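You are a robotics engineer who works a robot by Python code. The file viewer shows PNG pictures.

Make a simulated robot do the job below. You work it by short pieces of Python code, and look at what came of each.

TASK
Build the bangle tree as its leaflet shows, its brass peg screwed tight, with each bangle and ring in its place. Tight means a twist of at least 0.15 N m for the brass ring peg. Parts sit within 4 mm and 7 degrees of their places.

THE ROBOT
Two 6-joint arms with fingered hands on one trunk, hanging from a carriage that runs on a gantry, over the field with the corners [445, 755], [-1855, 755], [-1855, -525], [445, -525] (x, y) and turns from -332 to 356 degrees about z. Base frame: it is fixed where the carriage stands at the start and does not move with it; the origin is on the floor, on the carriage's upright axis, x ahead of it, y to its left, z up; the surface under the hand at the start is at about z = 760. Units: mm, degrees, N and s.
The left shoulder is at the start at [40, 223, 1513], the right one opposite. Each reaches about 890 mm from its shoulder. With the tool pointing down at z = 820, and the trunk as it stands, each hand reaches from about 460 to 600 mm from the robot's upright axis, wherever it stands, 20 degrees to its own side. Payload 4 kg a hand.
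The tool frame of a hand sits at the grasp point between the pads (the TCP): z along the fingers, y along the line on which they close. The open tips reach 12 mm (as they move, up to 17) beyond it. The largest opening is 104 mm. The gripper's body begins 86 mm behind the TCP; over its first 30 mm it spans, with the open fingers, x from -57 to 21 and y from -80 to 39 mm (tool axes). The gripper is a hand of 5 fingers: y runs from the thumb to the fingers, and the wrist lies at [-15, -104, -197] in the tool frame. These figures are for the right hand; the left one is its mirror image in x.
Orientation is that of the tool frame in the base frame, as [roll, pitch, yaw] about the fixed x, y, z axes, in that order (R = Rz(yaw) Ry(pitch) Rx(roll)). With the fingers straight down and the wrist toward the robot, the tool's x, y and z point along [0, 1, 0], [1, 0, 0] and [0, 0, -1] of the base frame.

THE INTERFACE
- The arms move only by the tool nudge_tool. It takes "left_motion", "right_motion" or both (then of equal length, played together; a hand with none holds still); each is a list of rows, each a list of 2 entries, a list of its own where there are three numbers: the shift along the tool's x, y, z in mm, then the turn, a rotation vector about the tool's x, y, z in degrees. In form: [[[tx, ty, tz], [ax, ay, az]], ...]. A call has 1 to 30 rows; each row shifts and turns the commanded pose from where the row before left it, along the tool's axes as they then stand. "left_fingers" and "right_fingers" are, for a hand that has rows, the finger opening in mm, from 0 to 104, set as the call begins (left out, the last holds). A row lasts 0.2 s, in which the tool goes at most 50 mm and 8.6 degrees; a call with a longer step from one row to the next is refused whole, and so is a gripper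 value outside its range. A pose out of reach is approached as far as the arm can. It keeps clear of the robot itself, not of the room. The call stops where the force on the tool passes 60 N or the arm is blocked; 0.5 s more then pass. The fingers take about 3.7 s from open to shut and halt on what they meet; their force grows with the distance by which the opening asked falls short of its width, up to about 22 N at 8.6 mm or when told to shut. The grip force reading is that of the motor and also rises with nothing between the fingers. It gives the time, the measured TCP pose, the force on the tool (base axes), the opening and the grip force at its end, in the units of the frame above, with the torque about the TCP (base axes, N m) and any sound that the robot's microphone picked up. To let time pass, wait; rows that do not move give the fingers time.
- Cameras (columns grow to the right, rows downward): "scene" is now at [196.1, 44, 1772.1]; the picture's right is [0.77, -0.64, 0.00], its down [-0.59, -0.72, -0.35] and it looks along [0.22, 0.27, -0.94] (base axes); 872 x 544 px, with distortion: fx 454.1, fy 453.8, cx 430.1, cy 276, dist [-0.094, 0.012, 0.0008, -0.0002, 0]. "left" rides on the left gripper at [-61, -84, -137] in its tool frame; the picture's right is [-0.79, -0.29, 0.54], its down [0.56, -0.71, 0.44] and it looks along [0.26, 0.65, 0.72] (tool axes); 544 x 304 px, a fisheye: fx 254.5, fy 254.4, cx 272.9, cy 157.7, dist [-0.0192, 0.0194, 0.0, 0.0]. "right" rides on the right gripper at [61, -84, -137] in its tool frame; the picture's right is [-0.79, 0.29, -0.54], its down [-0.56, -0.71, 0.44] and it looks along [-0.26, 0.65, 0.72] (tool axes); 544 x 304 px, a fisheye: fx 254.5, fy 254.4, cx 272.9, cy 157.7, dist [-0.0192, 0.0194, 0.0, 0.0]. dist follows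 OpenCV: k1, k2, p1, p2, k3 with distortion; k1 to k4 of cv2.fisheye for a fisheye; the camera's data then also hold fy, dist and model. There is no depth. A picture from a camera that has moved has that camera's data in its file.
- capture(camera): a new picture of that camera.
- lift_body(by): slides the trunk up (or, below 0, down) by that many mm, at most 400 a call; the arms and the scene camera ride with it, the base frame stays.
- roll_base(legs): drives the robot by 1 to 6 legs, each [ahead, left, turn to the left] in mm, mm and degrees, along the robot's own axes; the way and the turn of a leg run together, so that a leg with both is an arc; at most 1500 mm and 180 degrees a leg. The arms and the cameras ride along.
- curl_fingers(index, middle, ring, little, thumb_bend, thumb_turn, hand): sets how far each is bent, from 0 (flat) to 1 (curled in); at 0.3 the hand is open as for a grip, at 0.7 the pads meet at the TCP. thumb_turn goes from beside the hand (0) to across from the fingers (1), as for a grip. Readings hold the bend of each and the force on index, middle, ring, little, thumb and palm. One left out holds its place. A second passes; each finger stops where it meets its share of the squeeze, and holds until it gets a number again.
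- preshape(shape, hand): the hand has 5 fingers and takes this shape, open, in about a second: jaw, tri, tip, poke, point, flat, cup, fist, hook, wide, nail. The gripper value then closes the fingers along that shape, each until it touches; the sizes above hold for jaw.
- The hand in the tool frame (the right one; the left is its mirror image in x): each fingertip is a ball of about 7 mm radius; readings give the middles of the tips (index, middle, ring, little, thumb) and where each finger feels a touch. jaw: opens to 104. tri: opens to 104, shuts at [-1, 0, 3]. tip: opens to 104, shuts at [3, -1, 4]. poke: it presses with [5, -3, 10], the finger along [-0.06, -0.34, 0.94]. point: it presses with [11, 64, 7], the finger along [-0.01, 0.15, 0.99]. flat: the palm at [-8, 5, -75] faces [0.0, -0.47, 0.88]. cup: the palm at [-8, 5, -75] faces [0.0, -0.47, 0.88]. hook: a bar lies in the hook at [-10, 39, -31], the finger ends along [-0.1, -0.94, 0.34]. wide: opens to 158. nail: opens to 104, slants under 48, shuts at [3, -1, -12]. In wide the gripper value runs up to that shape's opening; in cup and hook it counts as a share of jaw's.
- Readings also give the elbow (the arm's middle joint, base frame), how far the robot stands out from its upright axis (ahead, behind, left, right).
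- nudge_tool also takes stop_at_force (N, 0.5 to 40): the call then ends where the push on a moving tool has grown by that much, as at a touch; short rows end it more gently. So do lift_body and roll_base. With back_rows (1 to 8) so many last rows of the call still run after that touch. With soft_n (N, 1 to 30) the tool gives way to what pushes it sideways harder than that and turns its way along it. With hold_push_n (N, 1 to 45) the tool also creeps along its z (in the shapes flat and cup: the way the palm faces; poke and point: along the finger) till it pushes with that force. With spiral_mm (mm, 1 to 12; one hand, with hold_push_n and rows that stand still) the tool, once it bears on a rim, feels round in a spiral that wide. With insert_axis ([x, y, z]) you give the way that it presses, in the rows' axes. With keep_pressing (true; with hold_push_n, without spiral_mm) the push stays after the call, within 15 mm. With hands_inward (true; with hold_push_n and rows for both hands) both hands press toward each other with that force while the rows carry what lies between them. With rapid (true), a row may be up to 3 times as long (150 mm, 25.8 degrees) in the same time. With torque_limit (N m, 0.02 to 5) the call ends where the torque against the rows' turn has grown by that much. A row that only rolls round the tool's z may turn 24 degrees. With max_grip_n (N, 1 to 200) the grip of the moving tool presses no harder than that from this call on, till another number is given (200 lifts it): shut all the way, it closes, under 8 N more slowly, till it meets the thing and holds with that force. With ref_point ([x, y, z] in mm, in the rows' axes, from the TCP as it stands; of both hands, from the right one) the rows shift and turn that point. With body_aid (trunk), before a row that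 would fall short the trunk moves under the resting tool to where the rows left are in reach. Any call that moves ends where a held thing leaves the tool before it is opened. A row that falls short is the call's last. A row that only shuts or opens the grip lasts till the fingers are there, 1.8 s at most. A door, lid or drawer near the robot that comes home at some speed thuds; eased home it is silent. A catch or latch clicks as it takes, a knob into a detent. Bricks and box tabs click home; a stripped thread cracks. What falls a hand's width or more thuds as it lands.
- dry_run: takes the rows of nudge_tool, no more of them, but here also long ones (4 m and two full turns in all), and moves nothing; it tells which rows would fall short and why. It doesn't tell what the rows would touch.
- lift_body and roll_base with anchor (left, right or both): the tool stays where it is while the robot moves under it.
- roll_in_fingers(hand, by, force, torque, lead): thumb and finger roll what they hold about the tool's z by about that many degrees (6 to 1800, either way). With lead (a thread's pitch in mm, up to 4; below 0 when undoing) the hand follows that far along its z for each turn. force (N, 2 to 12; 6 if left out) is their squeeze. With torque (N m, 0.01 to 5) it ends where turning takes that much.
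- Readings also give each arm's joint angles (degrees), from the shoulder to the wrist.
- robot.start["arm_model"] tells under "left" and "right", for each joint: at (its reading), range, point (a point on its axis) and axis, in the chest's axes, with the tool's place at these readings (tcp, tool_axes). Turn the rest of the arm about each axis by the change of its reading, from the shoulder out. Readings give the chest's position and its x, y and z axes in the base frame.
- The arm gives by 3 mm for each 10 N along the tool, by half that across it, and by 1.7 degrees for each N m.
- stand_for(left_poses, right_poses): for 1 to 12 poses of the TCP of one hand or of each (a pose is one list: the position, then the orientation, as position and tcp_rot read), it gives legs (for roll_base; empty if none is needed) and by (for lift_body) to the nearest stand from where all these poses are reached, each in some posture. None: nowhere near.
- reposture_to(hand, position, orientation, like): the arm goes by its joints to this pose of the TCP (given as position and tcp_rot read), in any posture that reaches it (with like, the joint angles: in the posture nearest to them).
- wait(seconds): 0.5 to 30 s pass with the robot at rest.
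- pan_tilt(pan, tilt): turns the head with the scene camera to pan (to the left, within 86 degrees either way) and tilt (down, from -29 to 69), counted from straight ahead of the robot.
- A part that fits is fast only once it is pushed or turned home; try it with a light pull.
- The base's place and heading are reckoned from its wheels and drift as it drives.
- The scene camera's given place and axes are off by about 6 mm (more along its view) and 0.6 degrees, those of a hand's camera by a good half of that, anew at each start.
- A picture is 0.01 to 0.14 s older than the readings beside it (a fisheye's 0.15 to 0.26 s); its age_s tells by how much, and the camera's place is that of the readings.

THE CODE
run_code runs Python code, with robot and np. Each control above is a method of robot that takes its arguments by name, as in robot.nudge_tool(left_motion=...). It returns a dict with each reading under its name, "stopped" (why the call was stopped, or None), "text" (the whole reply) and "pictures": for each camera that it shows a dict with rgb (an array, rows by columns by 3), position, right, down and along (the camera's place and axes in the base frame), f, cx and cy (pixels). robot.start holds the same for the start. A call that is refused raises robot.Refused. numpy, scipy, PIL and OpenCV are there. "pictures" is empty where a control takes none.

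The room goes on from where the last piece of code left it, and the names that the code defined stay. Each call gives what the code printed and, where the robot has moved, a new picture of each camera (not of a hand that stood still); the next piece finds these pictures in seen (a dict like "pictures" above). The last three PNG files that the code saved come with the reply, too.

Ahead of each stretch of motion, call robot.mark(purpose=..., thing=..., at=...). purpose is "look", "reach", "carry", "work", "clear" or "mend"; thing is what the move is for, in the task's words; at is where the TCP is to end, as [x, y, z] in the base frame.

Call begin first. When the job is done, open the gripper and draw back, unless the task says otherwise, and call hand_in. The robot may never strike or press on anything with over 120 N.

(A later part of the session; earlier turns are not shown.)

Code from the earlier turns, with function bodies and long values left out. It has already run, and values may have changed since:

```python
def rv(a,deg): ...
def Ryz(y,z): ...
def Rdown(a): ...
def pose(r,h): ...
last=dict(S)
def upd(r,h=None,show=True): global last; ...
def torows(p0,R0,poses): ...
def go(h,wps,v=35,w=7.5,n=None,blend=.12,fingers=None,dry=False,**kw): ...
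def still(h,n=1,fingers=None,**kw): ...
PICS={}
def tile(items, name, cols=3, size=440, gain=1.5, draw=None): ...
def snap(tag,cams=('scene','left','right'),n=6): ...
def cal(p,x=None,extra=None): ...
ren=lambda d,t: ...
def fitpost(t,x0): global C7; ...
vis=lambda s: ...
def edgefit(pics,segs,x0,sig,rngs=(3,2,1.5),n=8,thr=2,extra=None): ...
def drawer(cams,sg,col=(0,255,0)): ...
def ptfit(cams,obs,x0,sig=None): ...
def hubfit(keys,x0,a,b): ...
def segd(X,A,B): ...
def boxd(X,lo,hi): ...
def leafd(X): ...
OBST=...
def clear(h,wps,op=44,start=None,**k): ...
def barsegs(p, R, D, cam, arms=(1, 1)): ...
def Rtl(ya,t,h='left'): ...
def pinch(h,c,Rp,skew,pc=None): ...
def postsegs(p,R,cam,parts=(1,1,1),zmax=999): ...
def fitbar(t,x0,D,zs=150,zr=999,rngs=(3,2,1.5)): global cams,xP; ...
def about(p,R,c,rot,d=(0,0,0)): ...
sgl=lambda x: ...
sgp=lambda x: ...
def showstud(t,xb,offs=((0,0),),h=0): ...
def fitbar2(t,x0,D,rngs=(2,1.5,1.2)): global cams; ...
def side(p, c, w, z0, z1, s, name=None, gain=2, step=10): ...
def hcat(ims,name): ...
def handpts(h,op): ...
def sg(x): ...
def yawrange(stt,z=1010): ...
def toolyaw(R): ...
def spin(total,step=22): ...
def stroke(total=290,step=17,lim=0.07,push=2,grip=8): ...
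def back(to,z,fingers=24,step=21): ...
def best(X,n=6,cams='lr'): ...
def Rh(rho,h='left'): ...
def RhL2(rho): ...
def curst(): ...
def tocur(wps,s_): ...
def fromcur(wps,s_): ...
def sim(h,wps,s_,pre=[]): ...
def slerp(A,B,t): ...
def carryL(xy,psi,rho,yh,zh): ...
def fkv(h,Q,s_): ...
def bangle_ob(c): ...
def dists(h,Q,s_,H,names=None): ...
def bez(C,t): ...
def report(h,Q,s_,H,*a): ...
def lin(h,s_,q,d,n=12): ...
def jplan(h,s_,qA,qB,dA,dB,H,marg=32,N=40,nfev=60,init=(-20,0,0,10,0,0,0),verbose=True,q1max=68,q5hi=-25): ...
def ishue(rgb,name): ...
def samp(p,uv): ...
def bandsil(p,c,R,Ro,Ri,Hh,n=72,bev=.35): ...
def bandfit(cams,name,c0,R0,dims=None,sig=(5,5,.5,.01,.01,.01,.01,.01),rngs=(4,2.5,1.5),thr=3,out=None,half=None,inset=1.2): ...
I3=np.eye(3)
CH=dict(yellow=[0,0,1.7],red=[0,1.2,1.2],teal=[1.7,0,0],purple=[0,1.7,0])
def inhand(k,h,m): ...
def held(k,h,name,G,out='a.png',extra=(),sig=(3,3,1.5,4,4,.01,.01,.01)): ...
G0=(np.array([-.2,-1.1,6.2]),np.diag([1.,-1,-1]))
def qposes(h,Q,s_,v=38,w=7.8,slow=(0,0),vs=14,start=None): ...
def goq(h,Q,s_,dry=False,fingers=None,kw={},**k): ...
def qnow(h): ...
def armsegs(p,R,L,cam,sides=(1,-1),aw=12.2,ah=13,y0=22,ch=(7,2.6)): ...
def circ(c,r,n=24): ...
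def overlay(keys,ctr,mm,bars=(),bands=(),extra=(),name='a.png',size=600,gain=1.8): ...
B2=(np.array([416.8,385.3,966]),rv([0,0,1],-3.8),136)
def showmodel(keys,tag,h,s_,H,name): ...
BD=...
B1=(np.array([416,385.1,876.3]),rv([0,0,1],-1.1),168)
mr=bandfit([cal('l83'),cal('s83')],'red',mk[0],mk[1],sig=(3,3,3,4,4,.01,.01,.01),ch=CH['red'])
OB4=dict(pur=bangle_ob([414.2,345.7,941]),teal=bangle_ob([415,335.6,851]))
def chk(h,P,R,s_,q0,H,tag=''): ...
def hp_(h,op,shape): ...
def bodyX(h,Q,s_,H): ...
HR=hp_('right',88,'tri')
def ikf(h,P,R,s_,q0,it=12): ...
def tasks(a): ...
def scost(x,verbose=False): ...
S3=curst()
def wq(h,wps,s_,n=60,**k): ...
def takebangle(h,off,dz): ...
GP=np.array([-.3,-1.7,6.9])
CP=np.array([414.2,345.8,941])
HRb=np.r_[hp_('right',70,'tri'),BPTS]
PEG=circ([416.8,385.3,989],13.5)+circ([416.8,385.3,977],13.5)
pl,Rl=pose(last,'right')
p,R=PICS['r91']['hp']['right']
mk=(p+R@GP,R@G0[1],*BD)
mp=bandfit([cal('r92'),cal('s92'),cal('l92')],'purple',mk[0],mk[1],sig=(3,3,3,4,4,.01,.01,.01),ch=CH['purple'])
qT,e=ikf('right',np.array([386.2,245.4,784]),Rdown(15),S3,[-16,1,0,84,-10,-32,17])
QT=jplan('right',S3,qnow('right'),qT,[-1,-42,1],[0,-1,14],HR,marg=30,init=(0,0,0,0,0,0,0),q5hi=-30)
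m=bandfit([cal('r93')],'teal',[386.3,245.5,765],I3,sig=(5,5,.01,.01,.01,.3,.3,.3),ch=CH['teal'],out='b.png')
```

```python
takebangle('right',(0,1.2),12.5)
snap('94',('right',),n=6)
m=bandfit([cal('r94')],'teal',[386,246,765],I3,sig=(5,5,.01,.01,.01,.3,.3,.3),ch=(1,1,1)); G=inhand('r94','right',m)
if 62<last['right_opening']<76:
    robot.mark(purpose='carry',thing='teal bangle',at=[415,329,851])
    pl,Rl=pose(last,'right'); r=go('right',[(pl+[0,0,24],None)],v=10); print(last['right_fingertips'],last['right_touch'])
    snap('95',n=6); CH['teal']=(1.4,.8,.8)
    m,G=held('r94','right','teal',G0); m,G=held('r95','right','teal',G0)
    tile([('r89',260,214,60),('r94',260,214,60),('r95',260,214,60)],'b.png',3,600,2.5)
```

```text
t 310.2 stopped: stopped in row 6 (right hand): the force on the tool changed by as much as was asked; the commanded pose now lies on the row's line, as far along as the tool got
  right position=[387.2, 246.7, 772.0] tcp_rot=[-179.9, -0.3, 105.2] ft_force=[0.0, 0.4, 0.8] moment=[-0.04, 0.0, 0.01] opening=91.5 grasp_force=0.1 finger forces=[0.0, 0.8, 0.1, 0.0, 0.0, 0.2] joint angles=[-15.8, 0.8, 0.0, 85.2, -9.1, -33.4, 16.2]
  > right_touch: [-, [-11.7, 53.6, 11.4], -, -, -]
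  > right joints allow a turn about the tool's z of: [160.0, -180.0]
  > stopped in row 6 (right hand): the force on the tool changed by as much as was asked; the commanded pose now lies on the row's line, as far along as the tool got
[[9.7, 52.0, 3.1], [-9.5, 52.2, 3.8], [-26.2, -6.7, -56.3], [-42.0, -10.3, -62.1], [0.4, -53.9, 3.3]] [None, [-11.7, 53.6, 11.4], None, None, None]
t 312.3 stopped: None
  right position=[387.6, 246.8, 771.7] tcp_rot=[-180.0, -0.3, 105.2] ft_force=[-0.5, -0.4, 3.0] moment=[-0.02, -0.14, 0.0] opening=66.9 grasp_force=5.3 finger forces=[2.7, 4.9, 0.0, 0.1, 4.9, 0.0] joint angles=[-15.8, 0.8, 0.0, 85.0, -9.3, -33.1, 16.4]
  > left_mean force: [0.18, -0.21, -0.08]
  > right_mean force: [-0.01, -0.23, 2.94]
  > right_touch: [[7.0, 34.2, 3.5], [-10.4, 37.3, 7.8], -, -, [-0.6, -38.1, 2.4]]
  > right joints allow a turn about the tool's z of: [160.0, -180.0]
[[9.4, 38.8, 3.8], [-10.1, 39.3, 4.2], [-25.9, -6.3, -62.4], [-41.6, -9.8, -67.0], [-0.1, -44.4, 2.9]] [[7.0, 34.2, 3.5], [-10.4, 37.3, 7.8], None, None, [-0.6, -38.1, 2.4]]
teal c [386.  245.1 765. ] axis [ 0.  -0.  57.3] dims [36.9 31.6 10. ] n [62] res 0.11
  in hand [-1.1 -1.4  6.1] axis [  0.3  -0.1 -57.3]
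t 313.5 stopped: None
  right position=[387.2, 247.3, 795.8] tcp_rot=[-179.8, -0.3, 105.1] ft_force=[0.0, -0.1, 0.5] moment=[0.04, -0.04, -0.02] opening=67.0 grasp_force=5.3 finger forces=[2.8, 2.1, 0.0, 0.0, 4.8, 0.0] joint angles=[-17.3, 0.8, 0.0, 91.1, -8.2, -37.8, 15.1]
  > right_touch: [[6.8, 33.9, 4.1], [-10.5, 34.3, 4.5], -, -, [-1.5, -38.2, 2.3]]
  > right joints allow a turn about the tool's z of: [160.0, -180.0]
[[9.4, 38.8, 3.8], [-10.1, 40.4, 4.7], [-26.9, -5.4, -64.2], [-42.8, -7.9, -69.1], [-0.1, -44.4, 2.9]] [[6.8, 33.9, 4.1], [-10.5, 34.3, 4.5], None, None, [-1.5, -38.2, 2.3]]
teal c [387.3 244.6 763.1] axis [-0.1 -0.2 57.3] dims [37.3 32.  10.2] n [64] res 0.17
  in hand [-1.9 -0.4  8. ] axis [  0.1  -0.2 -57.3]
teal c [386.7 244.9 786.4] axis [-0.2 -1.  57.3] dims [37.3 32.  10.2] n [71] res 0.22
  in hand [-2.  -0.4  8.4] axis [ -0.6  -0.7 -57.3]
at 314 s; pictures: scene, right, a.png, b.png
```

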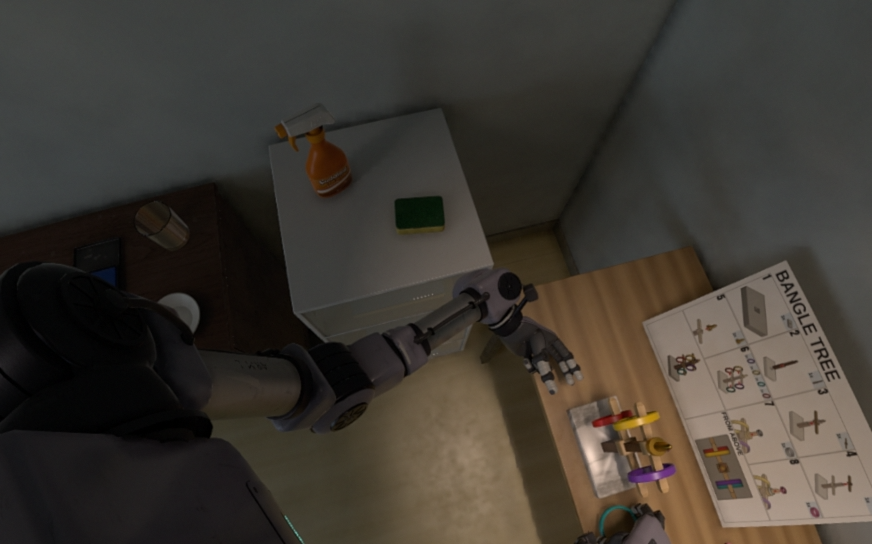

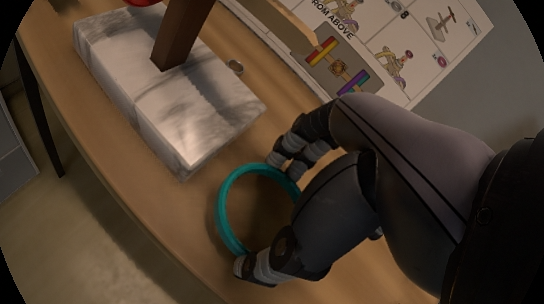

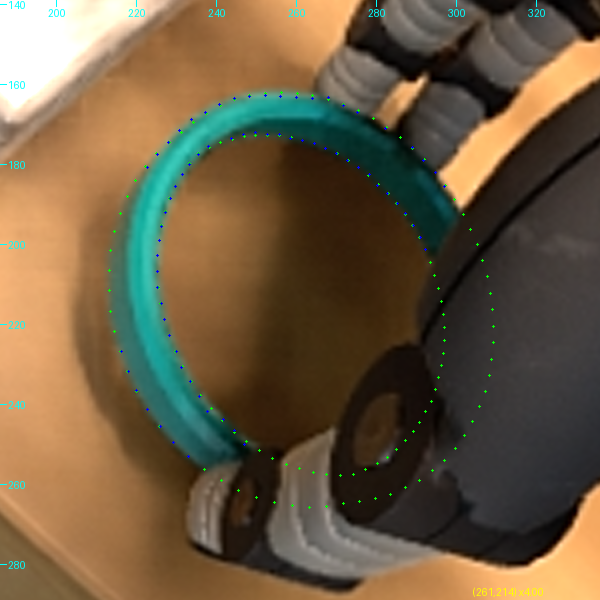

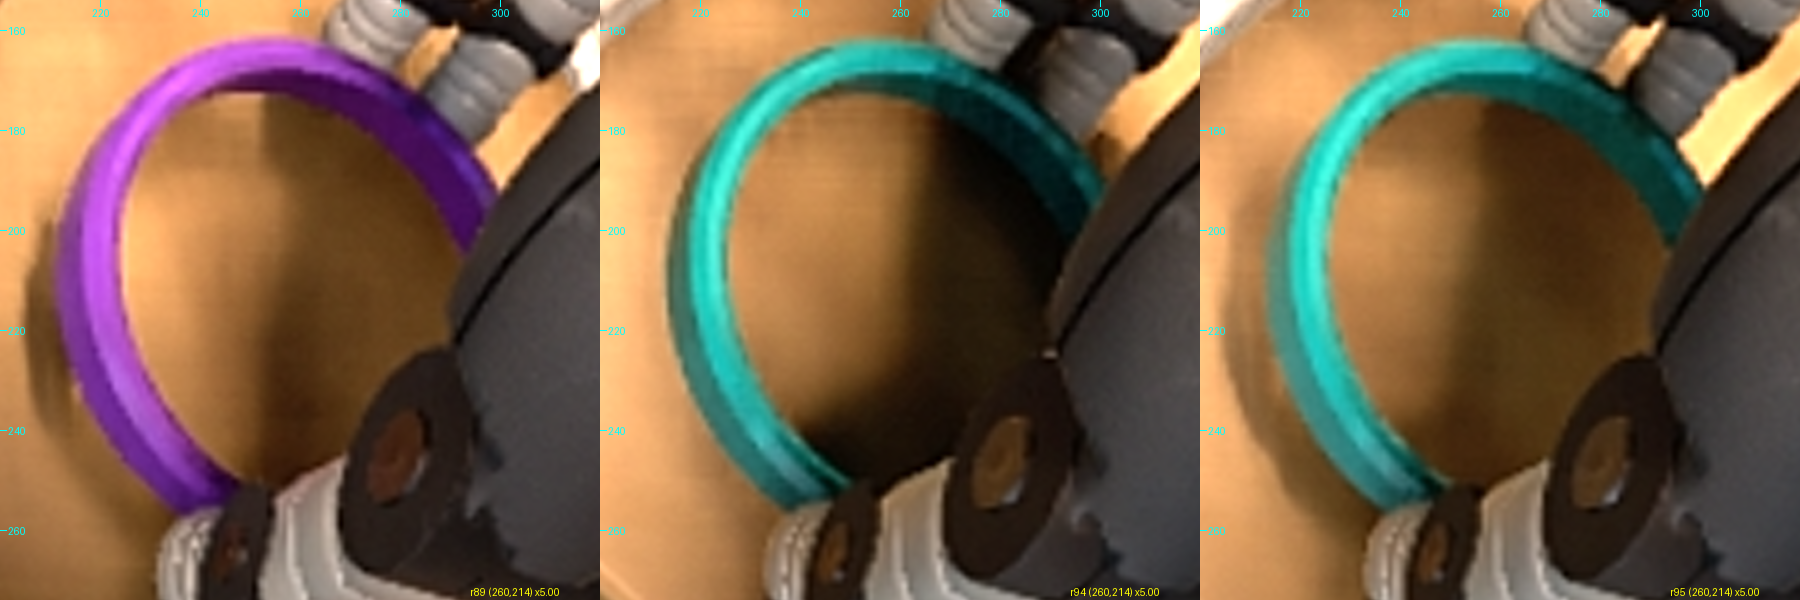

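```python
GT=np.array([-1.2,-1.7,6.0]); RT=rv([0,0,1],-1)@Rh(41,'right'); CT=np.array([414.4,335.8,851])
pT=CT+[0,-1,6]-RT@GT
qB,e=ikf('right',pT,RT,S3,[-10,19,0,76,101,-37,28]); print(pT,qB,e)
QT=jplan('right',S3,qnow('right'),qB,[1,-1,8],RT@[0,0,-50]+[0,0,9],HRb,marg=30,init=(0,0,0,0,0,0,0),q5hi=-28)
report('right',QT[25:140],S3,HRb)
rows=torows(*pose(last,'right'),qposes('right',QT,S3,slow=(0,45),vs=17)); t=robot.dry_run(right_motion=rows)['text']; print(len(rows),t)
```

```text
[416.4 328.8 856.8] [-11.8  18.4   0.   80.1  98.7 -35.   30.7] 0.006106190373423097
  542 len 150.0 qmin [-20.   1.   0.  80.  -9. -40.  15.] qmax [-12.  28.   0.  98. 110. -35.  31.]
    {'post': (31, 171, 33), 'table': (24, 0, 33), 'base': (14, 0, 29), 'caddy': (37, 156, 46), 'bar1': (2, 171, 38), 'hubs': (32, 171, 38), 'pur': (8, 171, 39)}
    [[387, 247, 796], [390, 245, 811], [396, 244, 820], [401, 243, 828], [405, 242, 836], [410, 243, 844], [413, 249, 853], [414, 259, 860], [415, 271, 866], [416, 329, 857]]
  len 63.0 qmin [-20.   3.   0.  84.  -2. -40.  16.] qmax [-16.  28.   0.  98. 100. -35.  26.]
    {'table': (39, 0, 34), 'base': (27, 0, 28), 'caddy': (47, 114, 46), 'bar1': (22, 93, 28)}
    [[392, 244, 814], [396, 244, 820], [399, 243, 825], [402, 242, 829], [405, 242, 835], [408, 242, 840], [411, 244, 845], [412, 247, 850], [413, 252, 855], [414, 259, 860]]
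18 every row is in reach
right fingertips at the last pose, as now bent (base frame): [[452.0, 330.0, 837.0], [440.0, 331.0, 822.0], [394.0, 264.0, 839.0], [381.0, 259.0, 829.0], [384.0, 331.0, 885.0]]
at 314 s; pictures: scene
```

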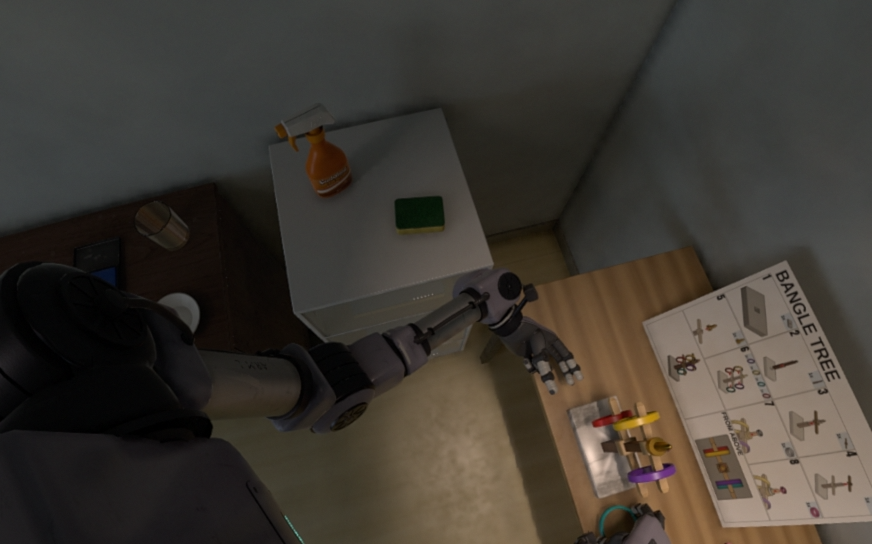

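```python
r=goq('right',QT,S3,slow=(0,45),vs=17)
print(last['right_fingertips'],last['right_touch'])
snap('96',n=6)
p,R=PICS['r96']['hp']['right']; mk=(p+R@GT,R@G0[1],*BD); print(mk[0],mk[1][:,2]*57.3)
m=bandfit([cal('r96'),cal('s96'),cal('l96')],'teal',mk[0],mk[1],sig=(3,3,3,4,4,.01,.01,.01),ch=CH['teal']); inhand('r96','right',m)
overlay(['r96','s96','l96'],np.array([415,345,870.]),70,[B1],[mk])
```

```text
t 317.6 stopped: None
  right position=[416.3, 329.3, 857.0] tcp_rot=[-90.2, -48.9, -0.9] ft_force=[-0.1, -0.5, 0.6] moment=[0.0, -0.02, -0.02] opening=66.7 grasp_force=5.6 finger forces=[2.8, 2.2, 0.0, 0.1, 5.0, 0.1] joint angles=[-11.6, 18.3, 0.0, 79.8, 98.6, -35.0, 30.6]
  > right_touch: [[7.8, 33.6, 4.1], [-9.6, 33.3, 3.9], -, -, [-2.0, -38.1, 3.3]]
  > right joints allow a turn about the tool's z of: [100.0, 0.0]
[[9.4, 38.8, 3.8], [-10.2, 39.5, 3.8], [-26.9, -5.4, -64.2], [-42.8, -7.9, -69.1], [-0.1, -44.4, 2.9]] [[7.8, 33.6, 4.1], [-9.6, 33.3, 3.9], None, None, [-2.0, -38.1, 3.3]]
[413.9 335.1 856.4] [ -1.  -57.3   0.1]
teal c [413.3 334.6 856.6] axis [ -1.  -57.3  -0.6] dims [37.3 32.  10.2] n [63, 16, 29] res 0.27
  in hand [-1.5 -2.2  5.5] axis [ -0.5   0.4 -57.3]
at 318 s; pictures: scene, right, a.png
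```

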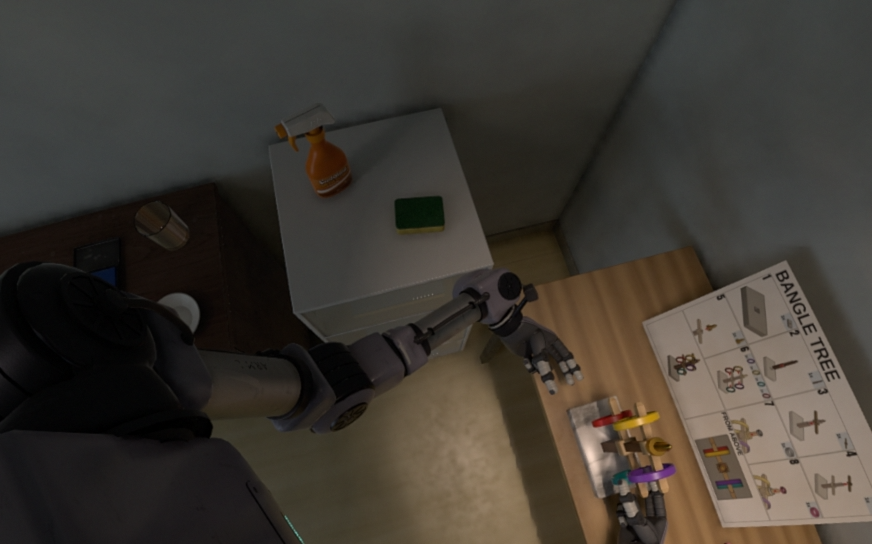

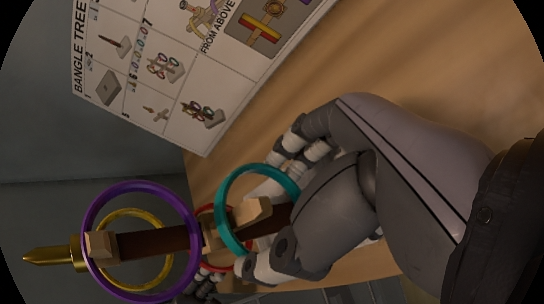

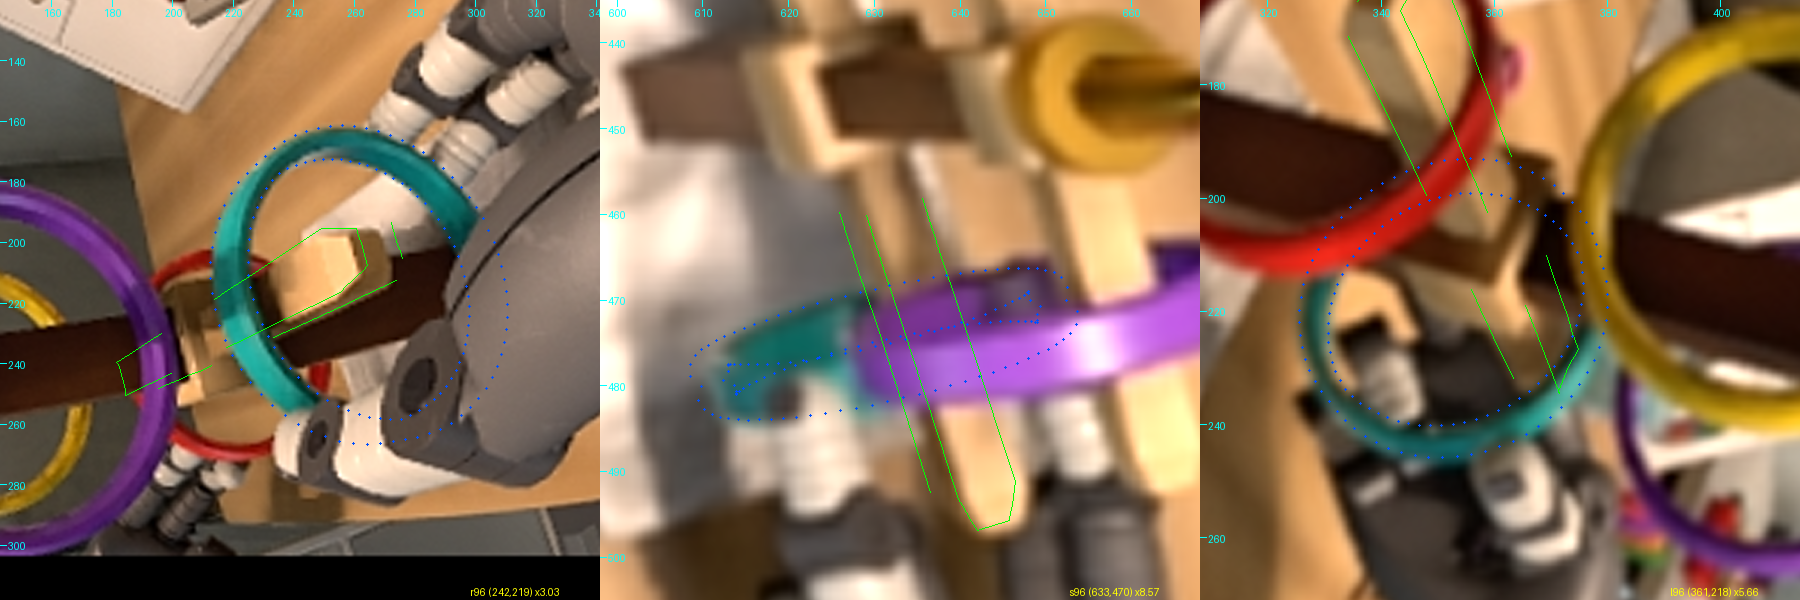

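```python
pl,Rl=pose(last,'right')
r=go('right',[(pl+[.5,.6,-3.4],None)],v=3.5)
snap('97',n=6)
p,R=PICS['r97']['hp']['right']; mk=(p+R@GT,R@G0[1],*BD); print(mk[0],mk[1][:,2]*57.3)
m=bandfit([cal('r97'),cal('s97'),cal('l97')],'teal',mk[0],mk[1],sig=(3,3,3,4,4,.01,.01,.01),ch=CH['teal']); inhand('r97','right',m)
c=(mk[0]+m[0])/2
if abs(c[1]-335.6)<1.6 and abs(c[0]-414.3)<2 and abs(c[2]-852.8)<1.6:
    robot.mark(purpose='clear',thing='teal bangle',at=[416,275,856])
    r=still('right',2,fingers=87); print(last['right_fingertips'])
    snap('98',n=6)
    mt=bandfit([cal('r98'),cal('s98'),cal('l98')],'teal',mk[0],mk[1],sig=(3,3,3,4,4,.01,.01,.01),ch=CH['teal']); inhand('r98','right',mt)
    overlay(['r97','s97','l97','r98','s98','l98'],np.array([415,345,870.]),70,[B1],[mk])
```

```text
t 318.4 stopped: None
  right position=[416.6, 328.9, 853.3] tcp_rot=[-90.1, -49.0, -1.0] ft_force=[0.0, -0.7, 0.1] moment=[-0.01, -0.03, 0.0] opening=69.0 grasp_force=5.5 finger forces=[3.1, 2.0, 0.0, 0.0, 4.8, 0.0] joint angles=[-10.8, 18.2, 0.0, 78.3, 99.5, -35.3, 29.3]
  > right_touch: [[6.2, 34.0, 3.7], [-10.2, 34.1, 3.9], -, -, [-0.5, -37.9, 3.3]]
  > right joints allow a turn about the tool's z of: [100.0, 0.0]
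[415.4 335.1 852.9] [ -1.1 -57.3   0.1]
teal c [415.  335.  853.4] axis [ -2.3 -57.2  -1. ] dims [37.3 32.  10.2] n [57, 15, 22] res 0.27
  in hand [-1.  -2.3  5.9] axis [ -1.6  -0.3 -57.3]
t 320.0 stopped: None
  right position=[416.2, 328.8, 853.1] tcp_rot=[-90.2, -49.0, -1.0] ft_force=[-0.1, 0.0, -0.1] moment=[-0.02, 0.0, 0.01] opening=86.8 grasp_force=0.0 finger forces=[0.1, 0.0, 0.0, 0.0, 0.1, 0.1] joint angles=[-10.9, 18.2, 0.0, 78.3, 99.4, -35.3, 29.3]
  > left_mean force: [0.16, 0.09, 0.09]
  > right_mean force: [0.01, -0.06, -0.07]
  > right joints allow a turn about the tool's z of: [100.0, 0.0]
[[9.9, 49.9, 3.5], [-9.7, 50.0, 4.4], [-26.2, -6.9, -55.8], [-42.3, -10.3, -61.8], [-0.4, -52.1, 4.0]]
teal c [413.1 334.3 850.7] axis [  0.5 -57.3  -0.8] dims [37.3 32.  10.2] n [58, 14, 40] res 0.27
  in hand [-3.4 -1.8  5.6] axis [  0.3   1.8 -57.3]
at 320 s; pictures: scene, right, a.png
```

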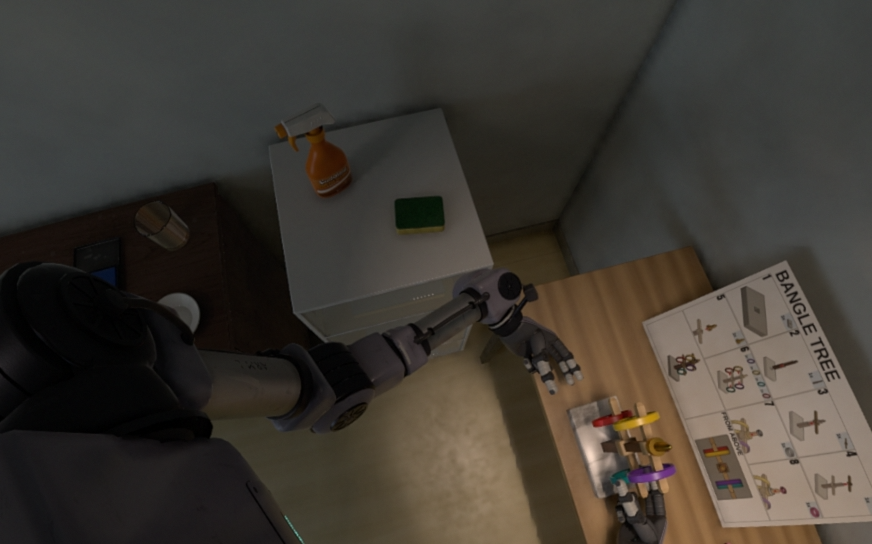

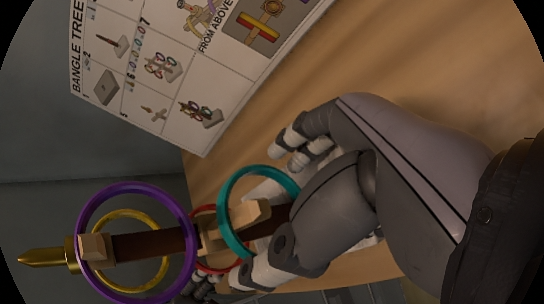

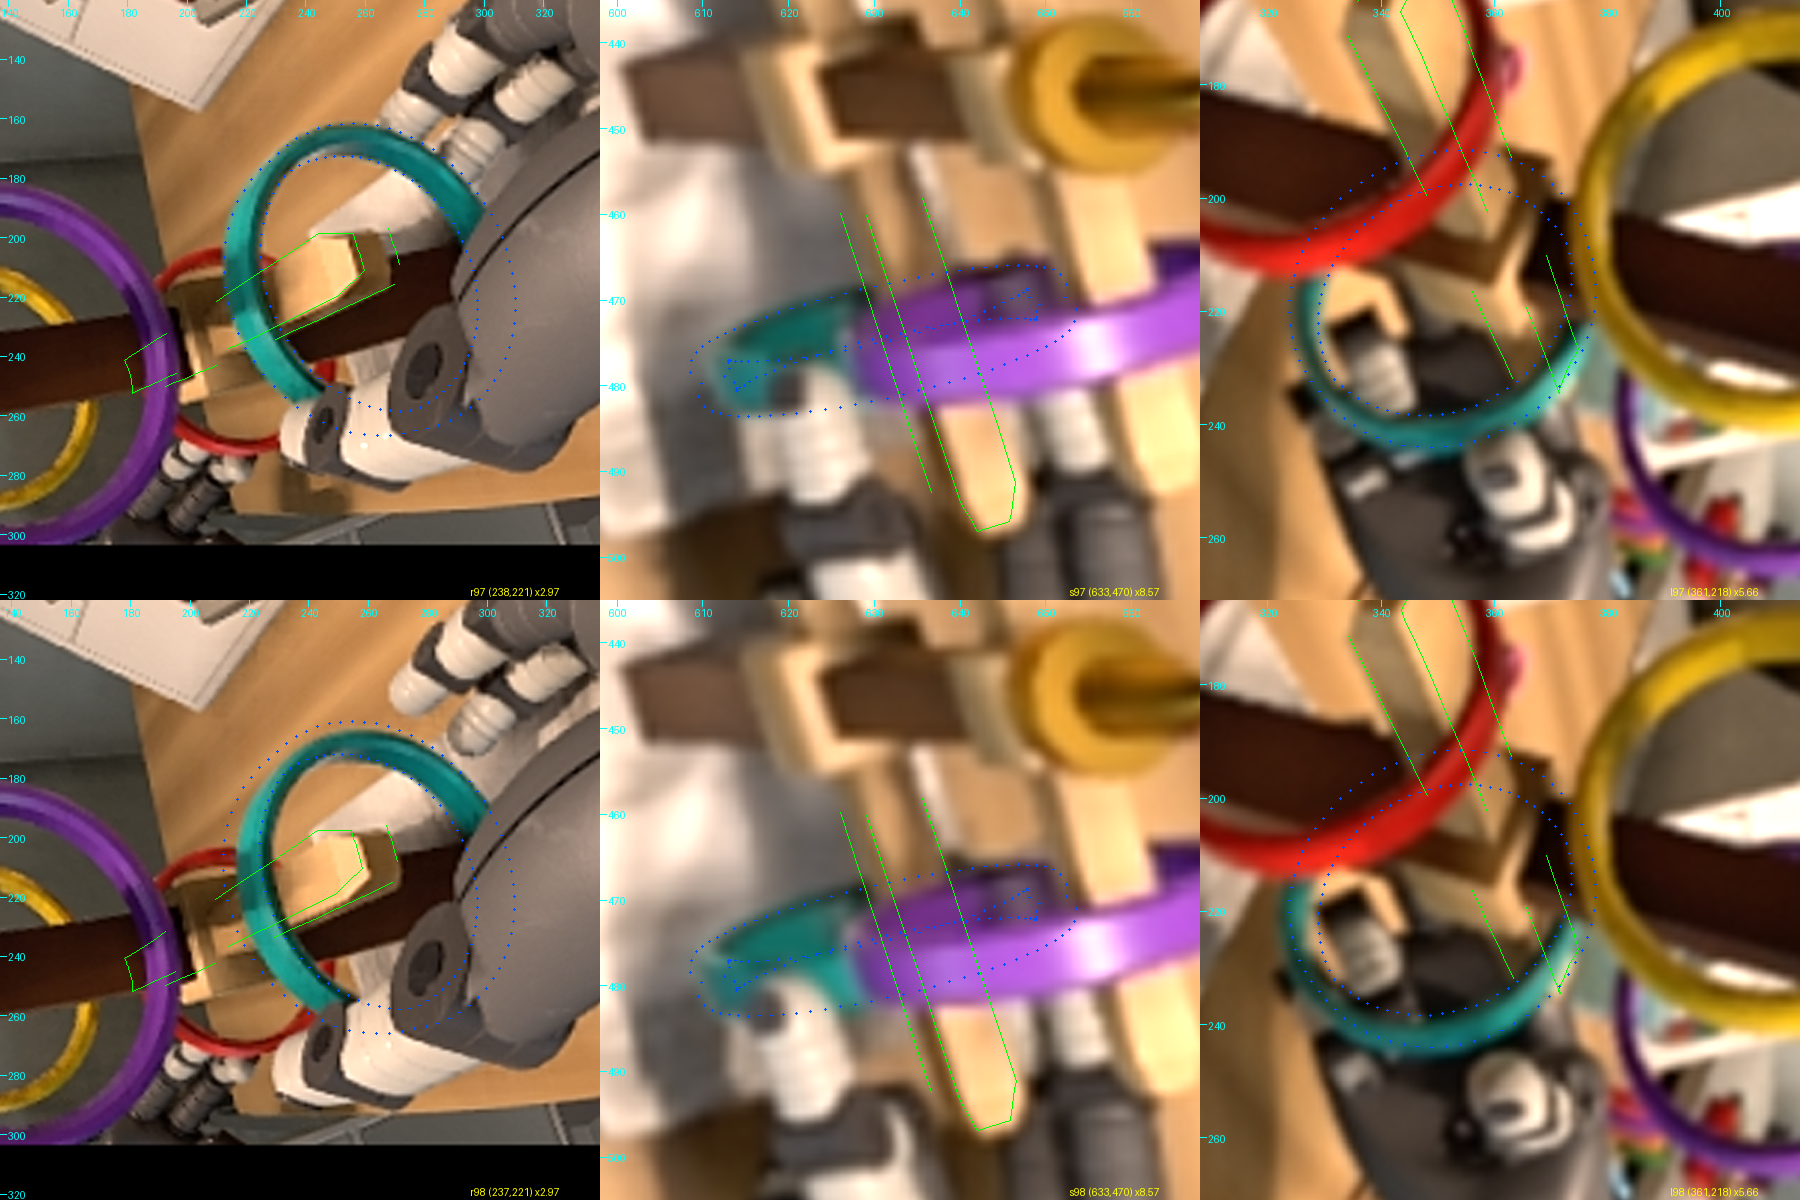

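```python
OBST['teal']=bangle_ob([413.8,335,851]); OBST['pur']=bangle_ob([412.8,345.3,940.7])
SV=np.array([498.7,361.8,763.]); PK=np.array([584.8,137.4,763.5])
ms=(SV,I3,11.3,9,6); mpk=(PK,I3,11.3,9,7)
overlay(['r87','r88','r89','l49','s84','r86'],SV,20,[],[ms],size=500,gain=2.2,name='a.png')
overlay(['r87','r88','r89','l78','s84','r0'],PK,20,[],[mpk],size=500,gain=2.2,name='b.png')
```

```text
at 320 s; pictures: a.png, b.png
```

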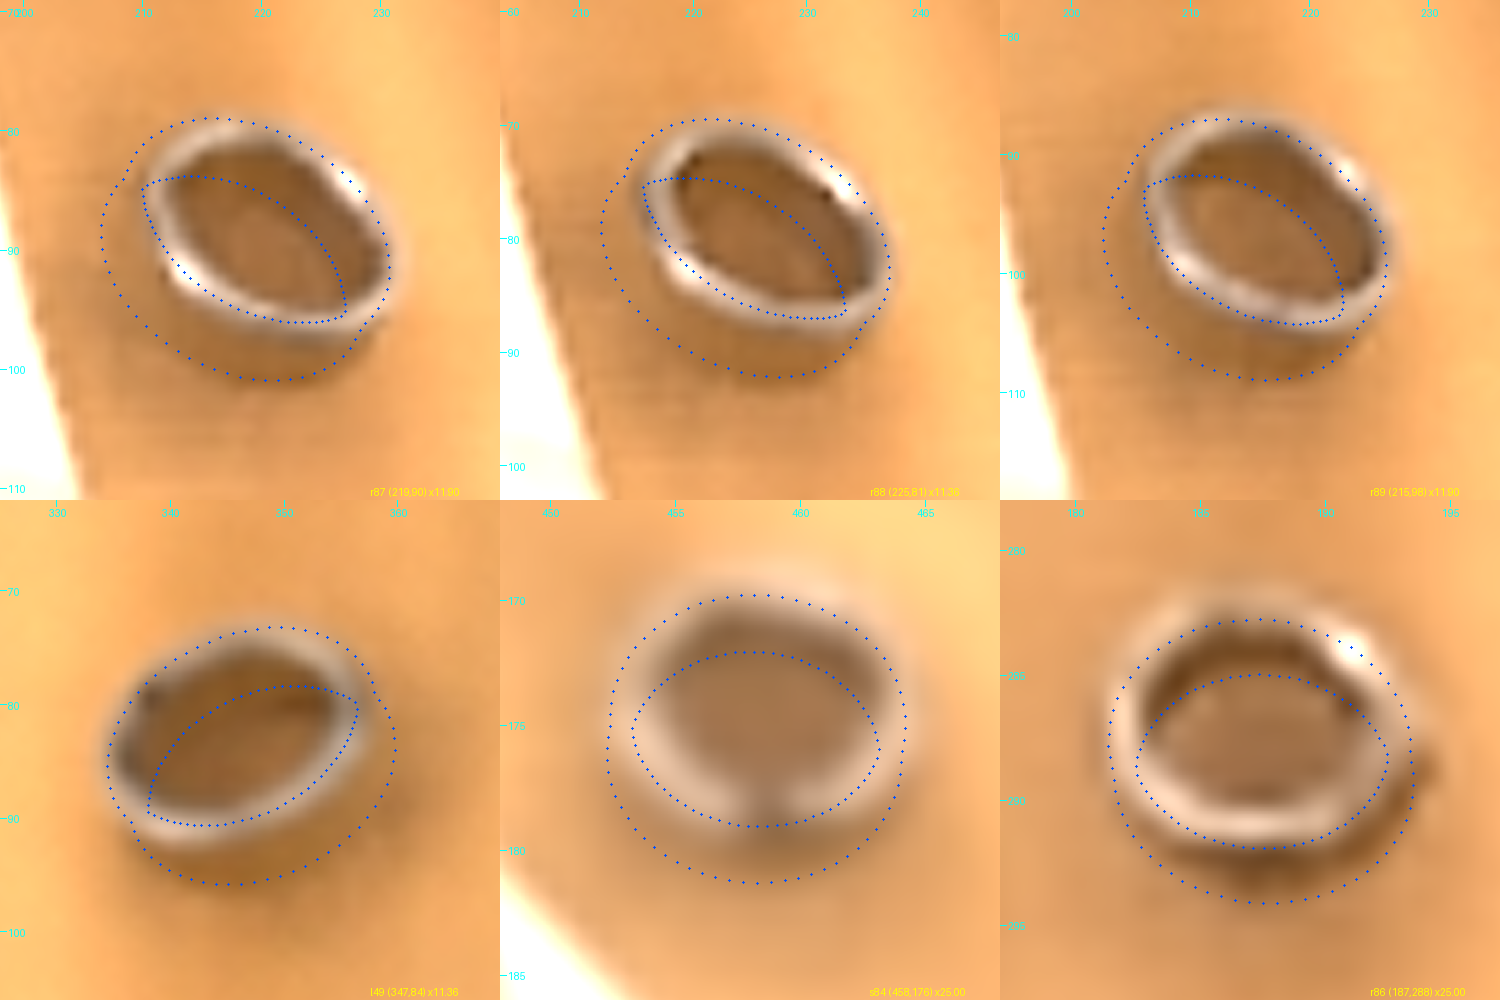

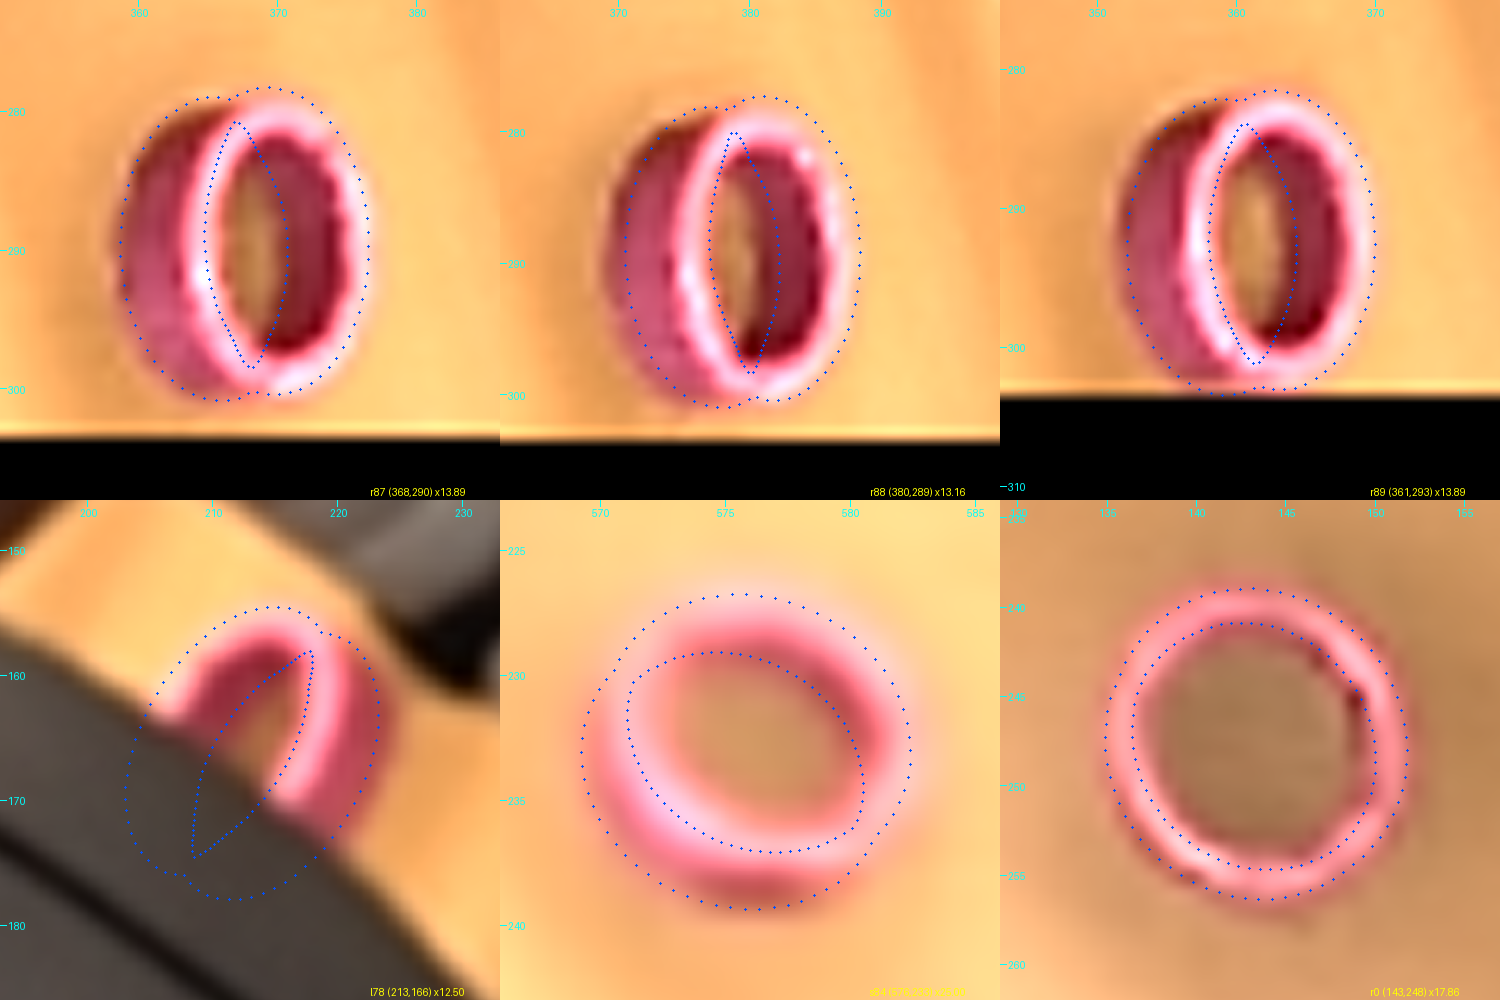

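```python
SV=np.array([499.0,361.8,763.3])
HN=hp_('right',34,'nail'); HN2=np.r_[hp_('right',100,'nail'),HR[5:10]]; HN2=HN2[np.r_[0:len(HN)-1,len(HN):len(HN2),len(HN)-1]]
for psi in (88,92,96,100):
    R=Rdown(psi); chk('right',SV-R@[3.6,0,0]+[0,0,1],R,S3,[30,7,0,35,49,-61,-101],HN,str(psi))
RS=Rdown(94); pS=SV-RS@[3.6,0,0]; pS[2]=790
pM,RM=np.array([512,275,835.]),Rdown(80)
qM=chk('right',pM,RM,S3,[15,10,0,60,45,-60,-70],HN2,'M')
Q1=jplan('right',S3,qnow('right'),qM,[0,-45,4],[-8,-5,2],HR,marg=28,init=(0,0,0,0,0,0,0),q5hi=-28)
report('right',Q1[30:],S3,HR)
goq('right',Q1,S3,dry=True,slow=(25,0),vs=20)
```

```text
88 [ 29.   6.   0.  37.  47. -58. -88.] e 0 m 29 {'base': (21, 1), 'leaf': (43, 14), 'bar1': (8, 24), 'bar2': (8, 32), 'red': (39, 3), 'pur': (14, 33), 'teal': (28, 24)}
   92 [ 33.   6.   0.  30.  48. -59. -94.] e 0 m 28 {'base': (18, 1), 'leaf': (44, 14), 'bar1': (14, 24), 'bar2': (14, 32), 'red': (37, 3), 'pur': (19, 33), 'teal': (33, 24)}
   96 [  39.    6.    0.   19.   50.  -58. -102.] e 2 m 17 {'base': (14, 1), 'bar1': (20, 24), 'bar2': (20, 32), 'red': (34, 3), 'pur': (22, 33), 'teal': (37, 24)}
   100 [  39.    6.    0.   19.   49.  -60. -105.] e 5 m 17 {'post': (43, 4), 'base': (10, 1), 'bar1': (24, 24), 'bar2': (21, 32), 'hubs': (42, 4), 'red': (30, 3), 'pur': (21, 33), 'teal': (38, 20)}
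   M [ 13.  17.   0.  71.  51. -69. -68.] e 0 m 40 {}
  482 len 158.0 qmin [-14.  17.   0.  71.  51. -69. -68.] qmax [ 13.  28.   0.  79. 110. -35.  30.]
    {'post': (41, 0, 5), 'table': (25, 0, 16), 'base': (11, 0, 6), 'caddy': (30, 26, 34), 'bar1': (22, 7, 18), 'hubs': (39, 0, 18), 'pur': (19, 0, 18), 'teal': (4, 0, 18)}
    [[416, 329, 853], [417, 277, 857], [425, 269, 856], [434, 264, 852], [446, 261, 849], [458, 261, 847], [471, 261, 843], [484, 262, 840], [498, 266, 838], [512, 275, 835]]
  len 99.0 qmin [-12.  17.   0.  71.  51. -69. -68.] qmax [ 13.  28.   0.  78. 106. -39.  17.]
    {'table': (36, 0, 16), 'base': (35, 0, 5), 'caddy': (30, 0, 34), 'bar1': (32, 0, 18), 'teal': (41, 118, 1)}
    [[421, 272, 857], [428, 267, 854], [436, 263, 851], [445, 261, 849], [455, 260, 847], [465, 261, 845], [475, 261, 842], [486, 262, 840], [496, 266, 838], [508, 272, 836]]
22 every row is in reach
right fingertips at the last pose, as now bent (base frame): [[512.0, 325.0, 830.0], [532.0, 322.0, 830.0], [538.0, 263.0, 890.0], [553.0, 257.0, 896.0], [504.0, 223.0, 831.0]]
at 320 s; pictures: scene
```

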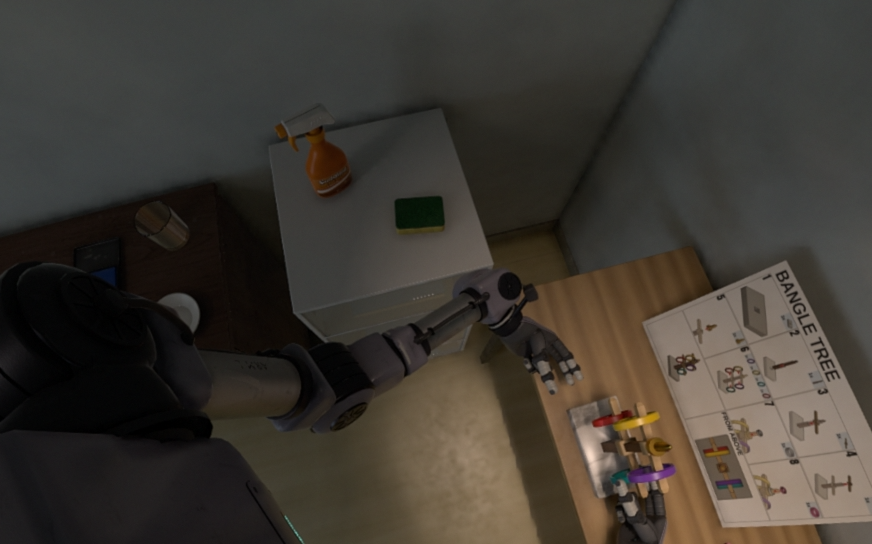

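```python
robot.mark(purpose='reach',thing='silver ring',at=[502,362,766])
r=goq('right',Q1,S3,slow=(25,0),vs=20,fingers=96)
if not r['stopped']:
    r=upd(robot.preshape(shape='nail',hand='right'),'right'); print(last['right_fingertips'])
snap('99',n=6)
ms=(SV,I3,11.3,8.5,6.6)
overlay(['r99','s99'],SV,20,[],[ms],size=500,gain=2.2,name='a.png')
TG=[(np.array(c),mr[1]*0+Ryz([0,0,1],[0.02,1,0]),*BD) for c in ([419,424.9,940.8],[416.6,434.7,851],[413.8,345.7,940.8],[414.6,335.6,851])]
overlay(['r99','s99','l99'],np.array([415,385,905.]),125,[B1,B2],TG,name='b.png')
print(curst())
```

```text
t 324.9 stopped: None
  right position=[512.9, 275.1, 834.2] tcp_rot=[179.9, 0.0, 170.1] ft_force=[-0.1, 0.0, 0.5] moment=[0.01, -0.04, -0.04] opening=95.4 grasp_force=0.1 finger forces=[0.1, 0.0, 0.1, 0.1, 0.0, 0.1] joint angles=[13.6, 17.0, 0.0, 70.5, 51.0, -68.7, -69.1]
  > right joints allow a turn about the tool's z of: [190.0, -50.0]
t 325.8 stopped: None
  right position=[513.1, 274.9, 834.4] tcp_rot=[179.9, 0.0, 170.0] ft_force=[-0.4, -0.2, -0.4] moment=[-0.02, 0.01, 0.03] opening=93.1 grasp_force=0.2 finger forces=[0.1, 0.1, 0.0, 0.1, 0.1, 0.0] joint angles=[13.5, 17.0, 0.0, 70.7, 51.0, -68.6, -69.0]
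[[11.3, 56.4, 3.5], [-10.3, -3.1, -42.2], [-26.4, -7.2, -55.0], [-42.3, -10.3, -61.8], [0.6, -58.8, 1.6]]
(-63.4, 358.8, np.float64(24.883982571298297), 1435.4)
at 327 s; pictures: scene, right, a.png, b.png
```

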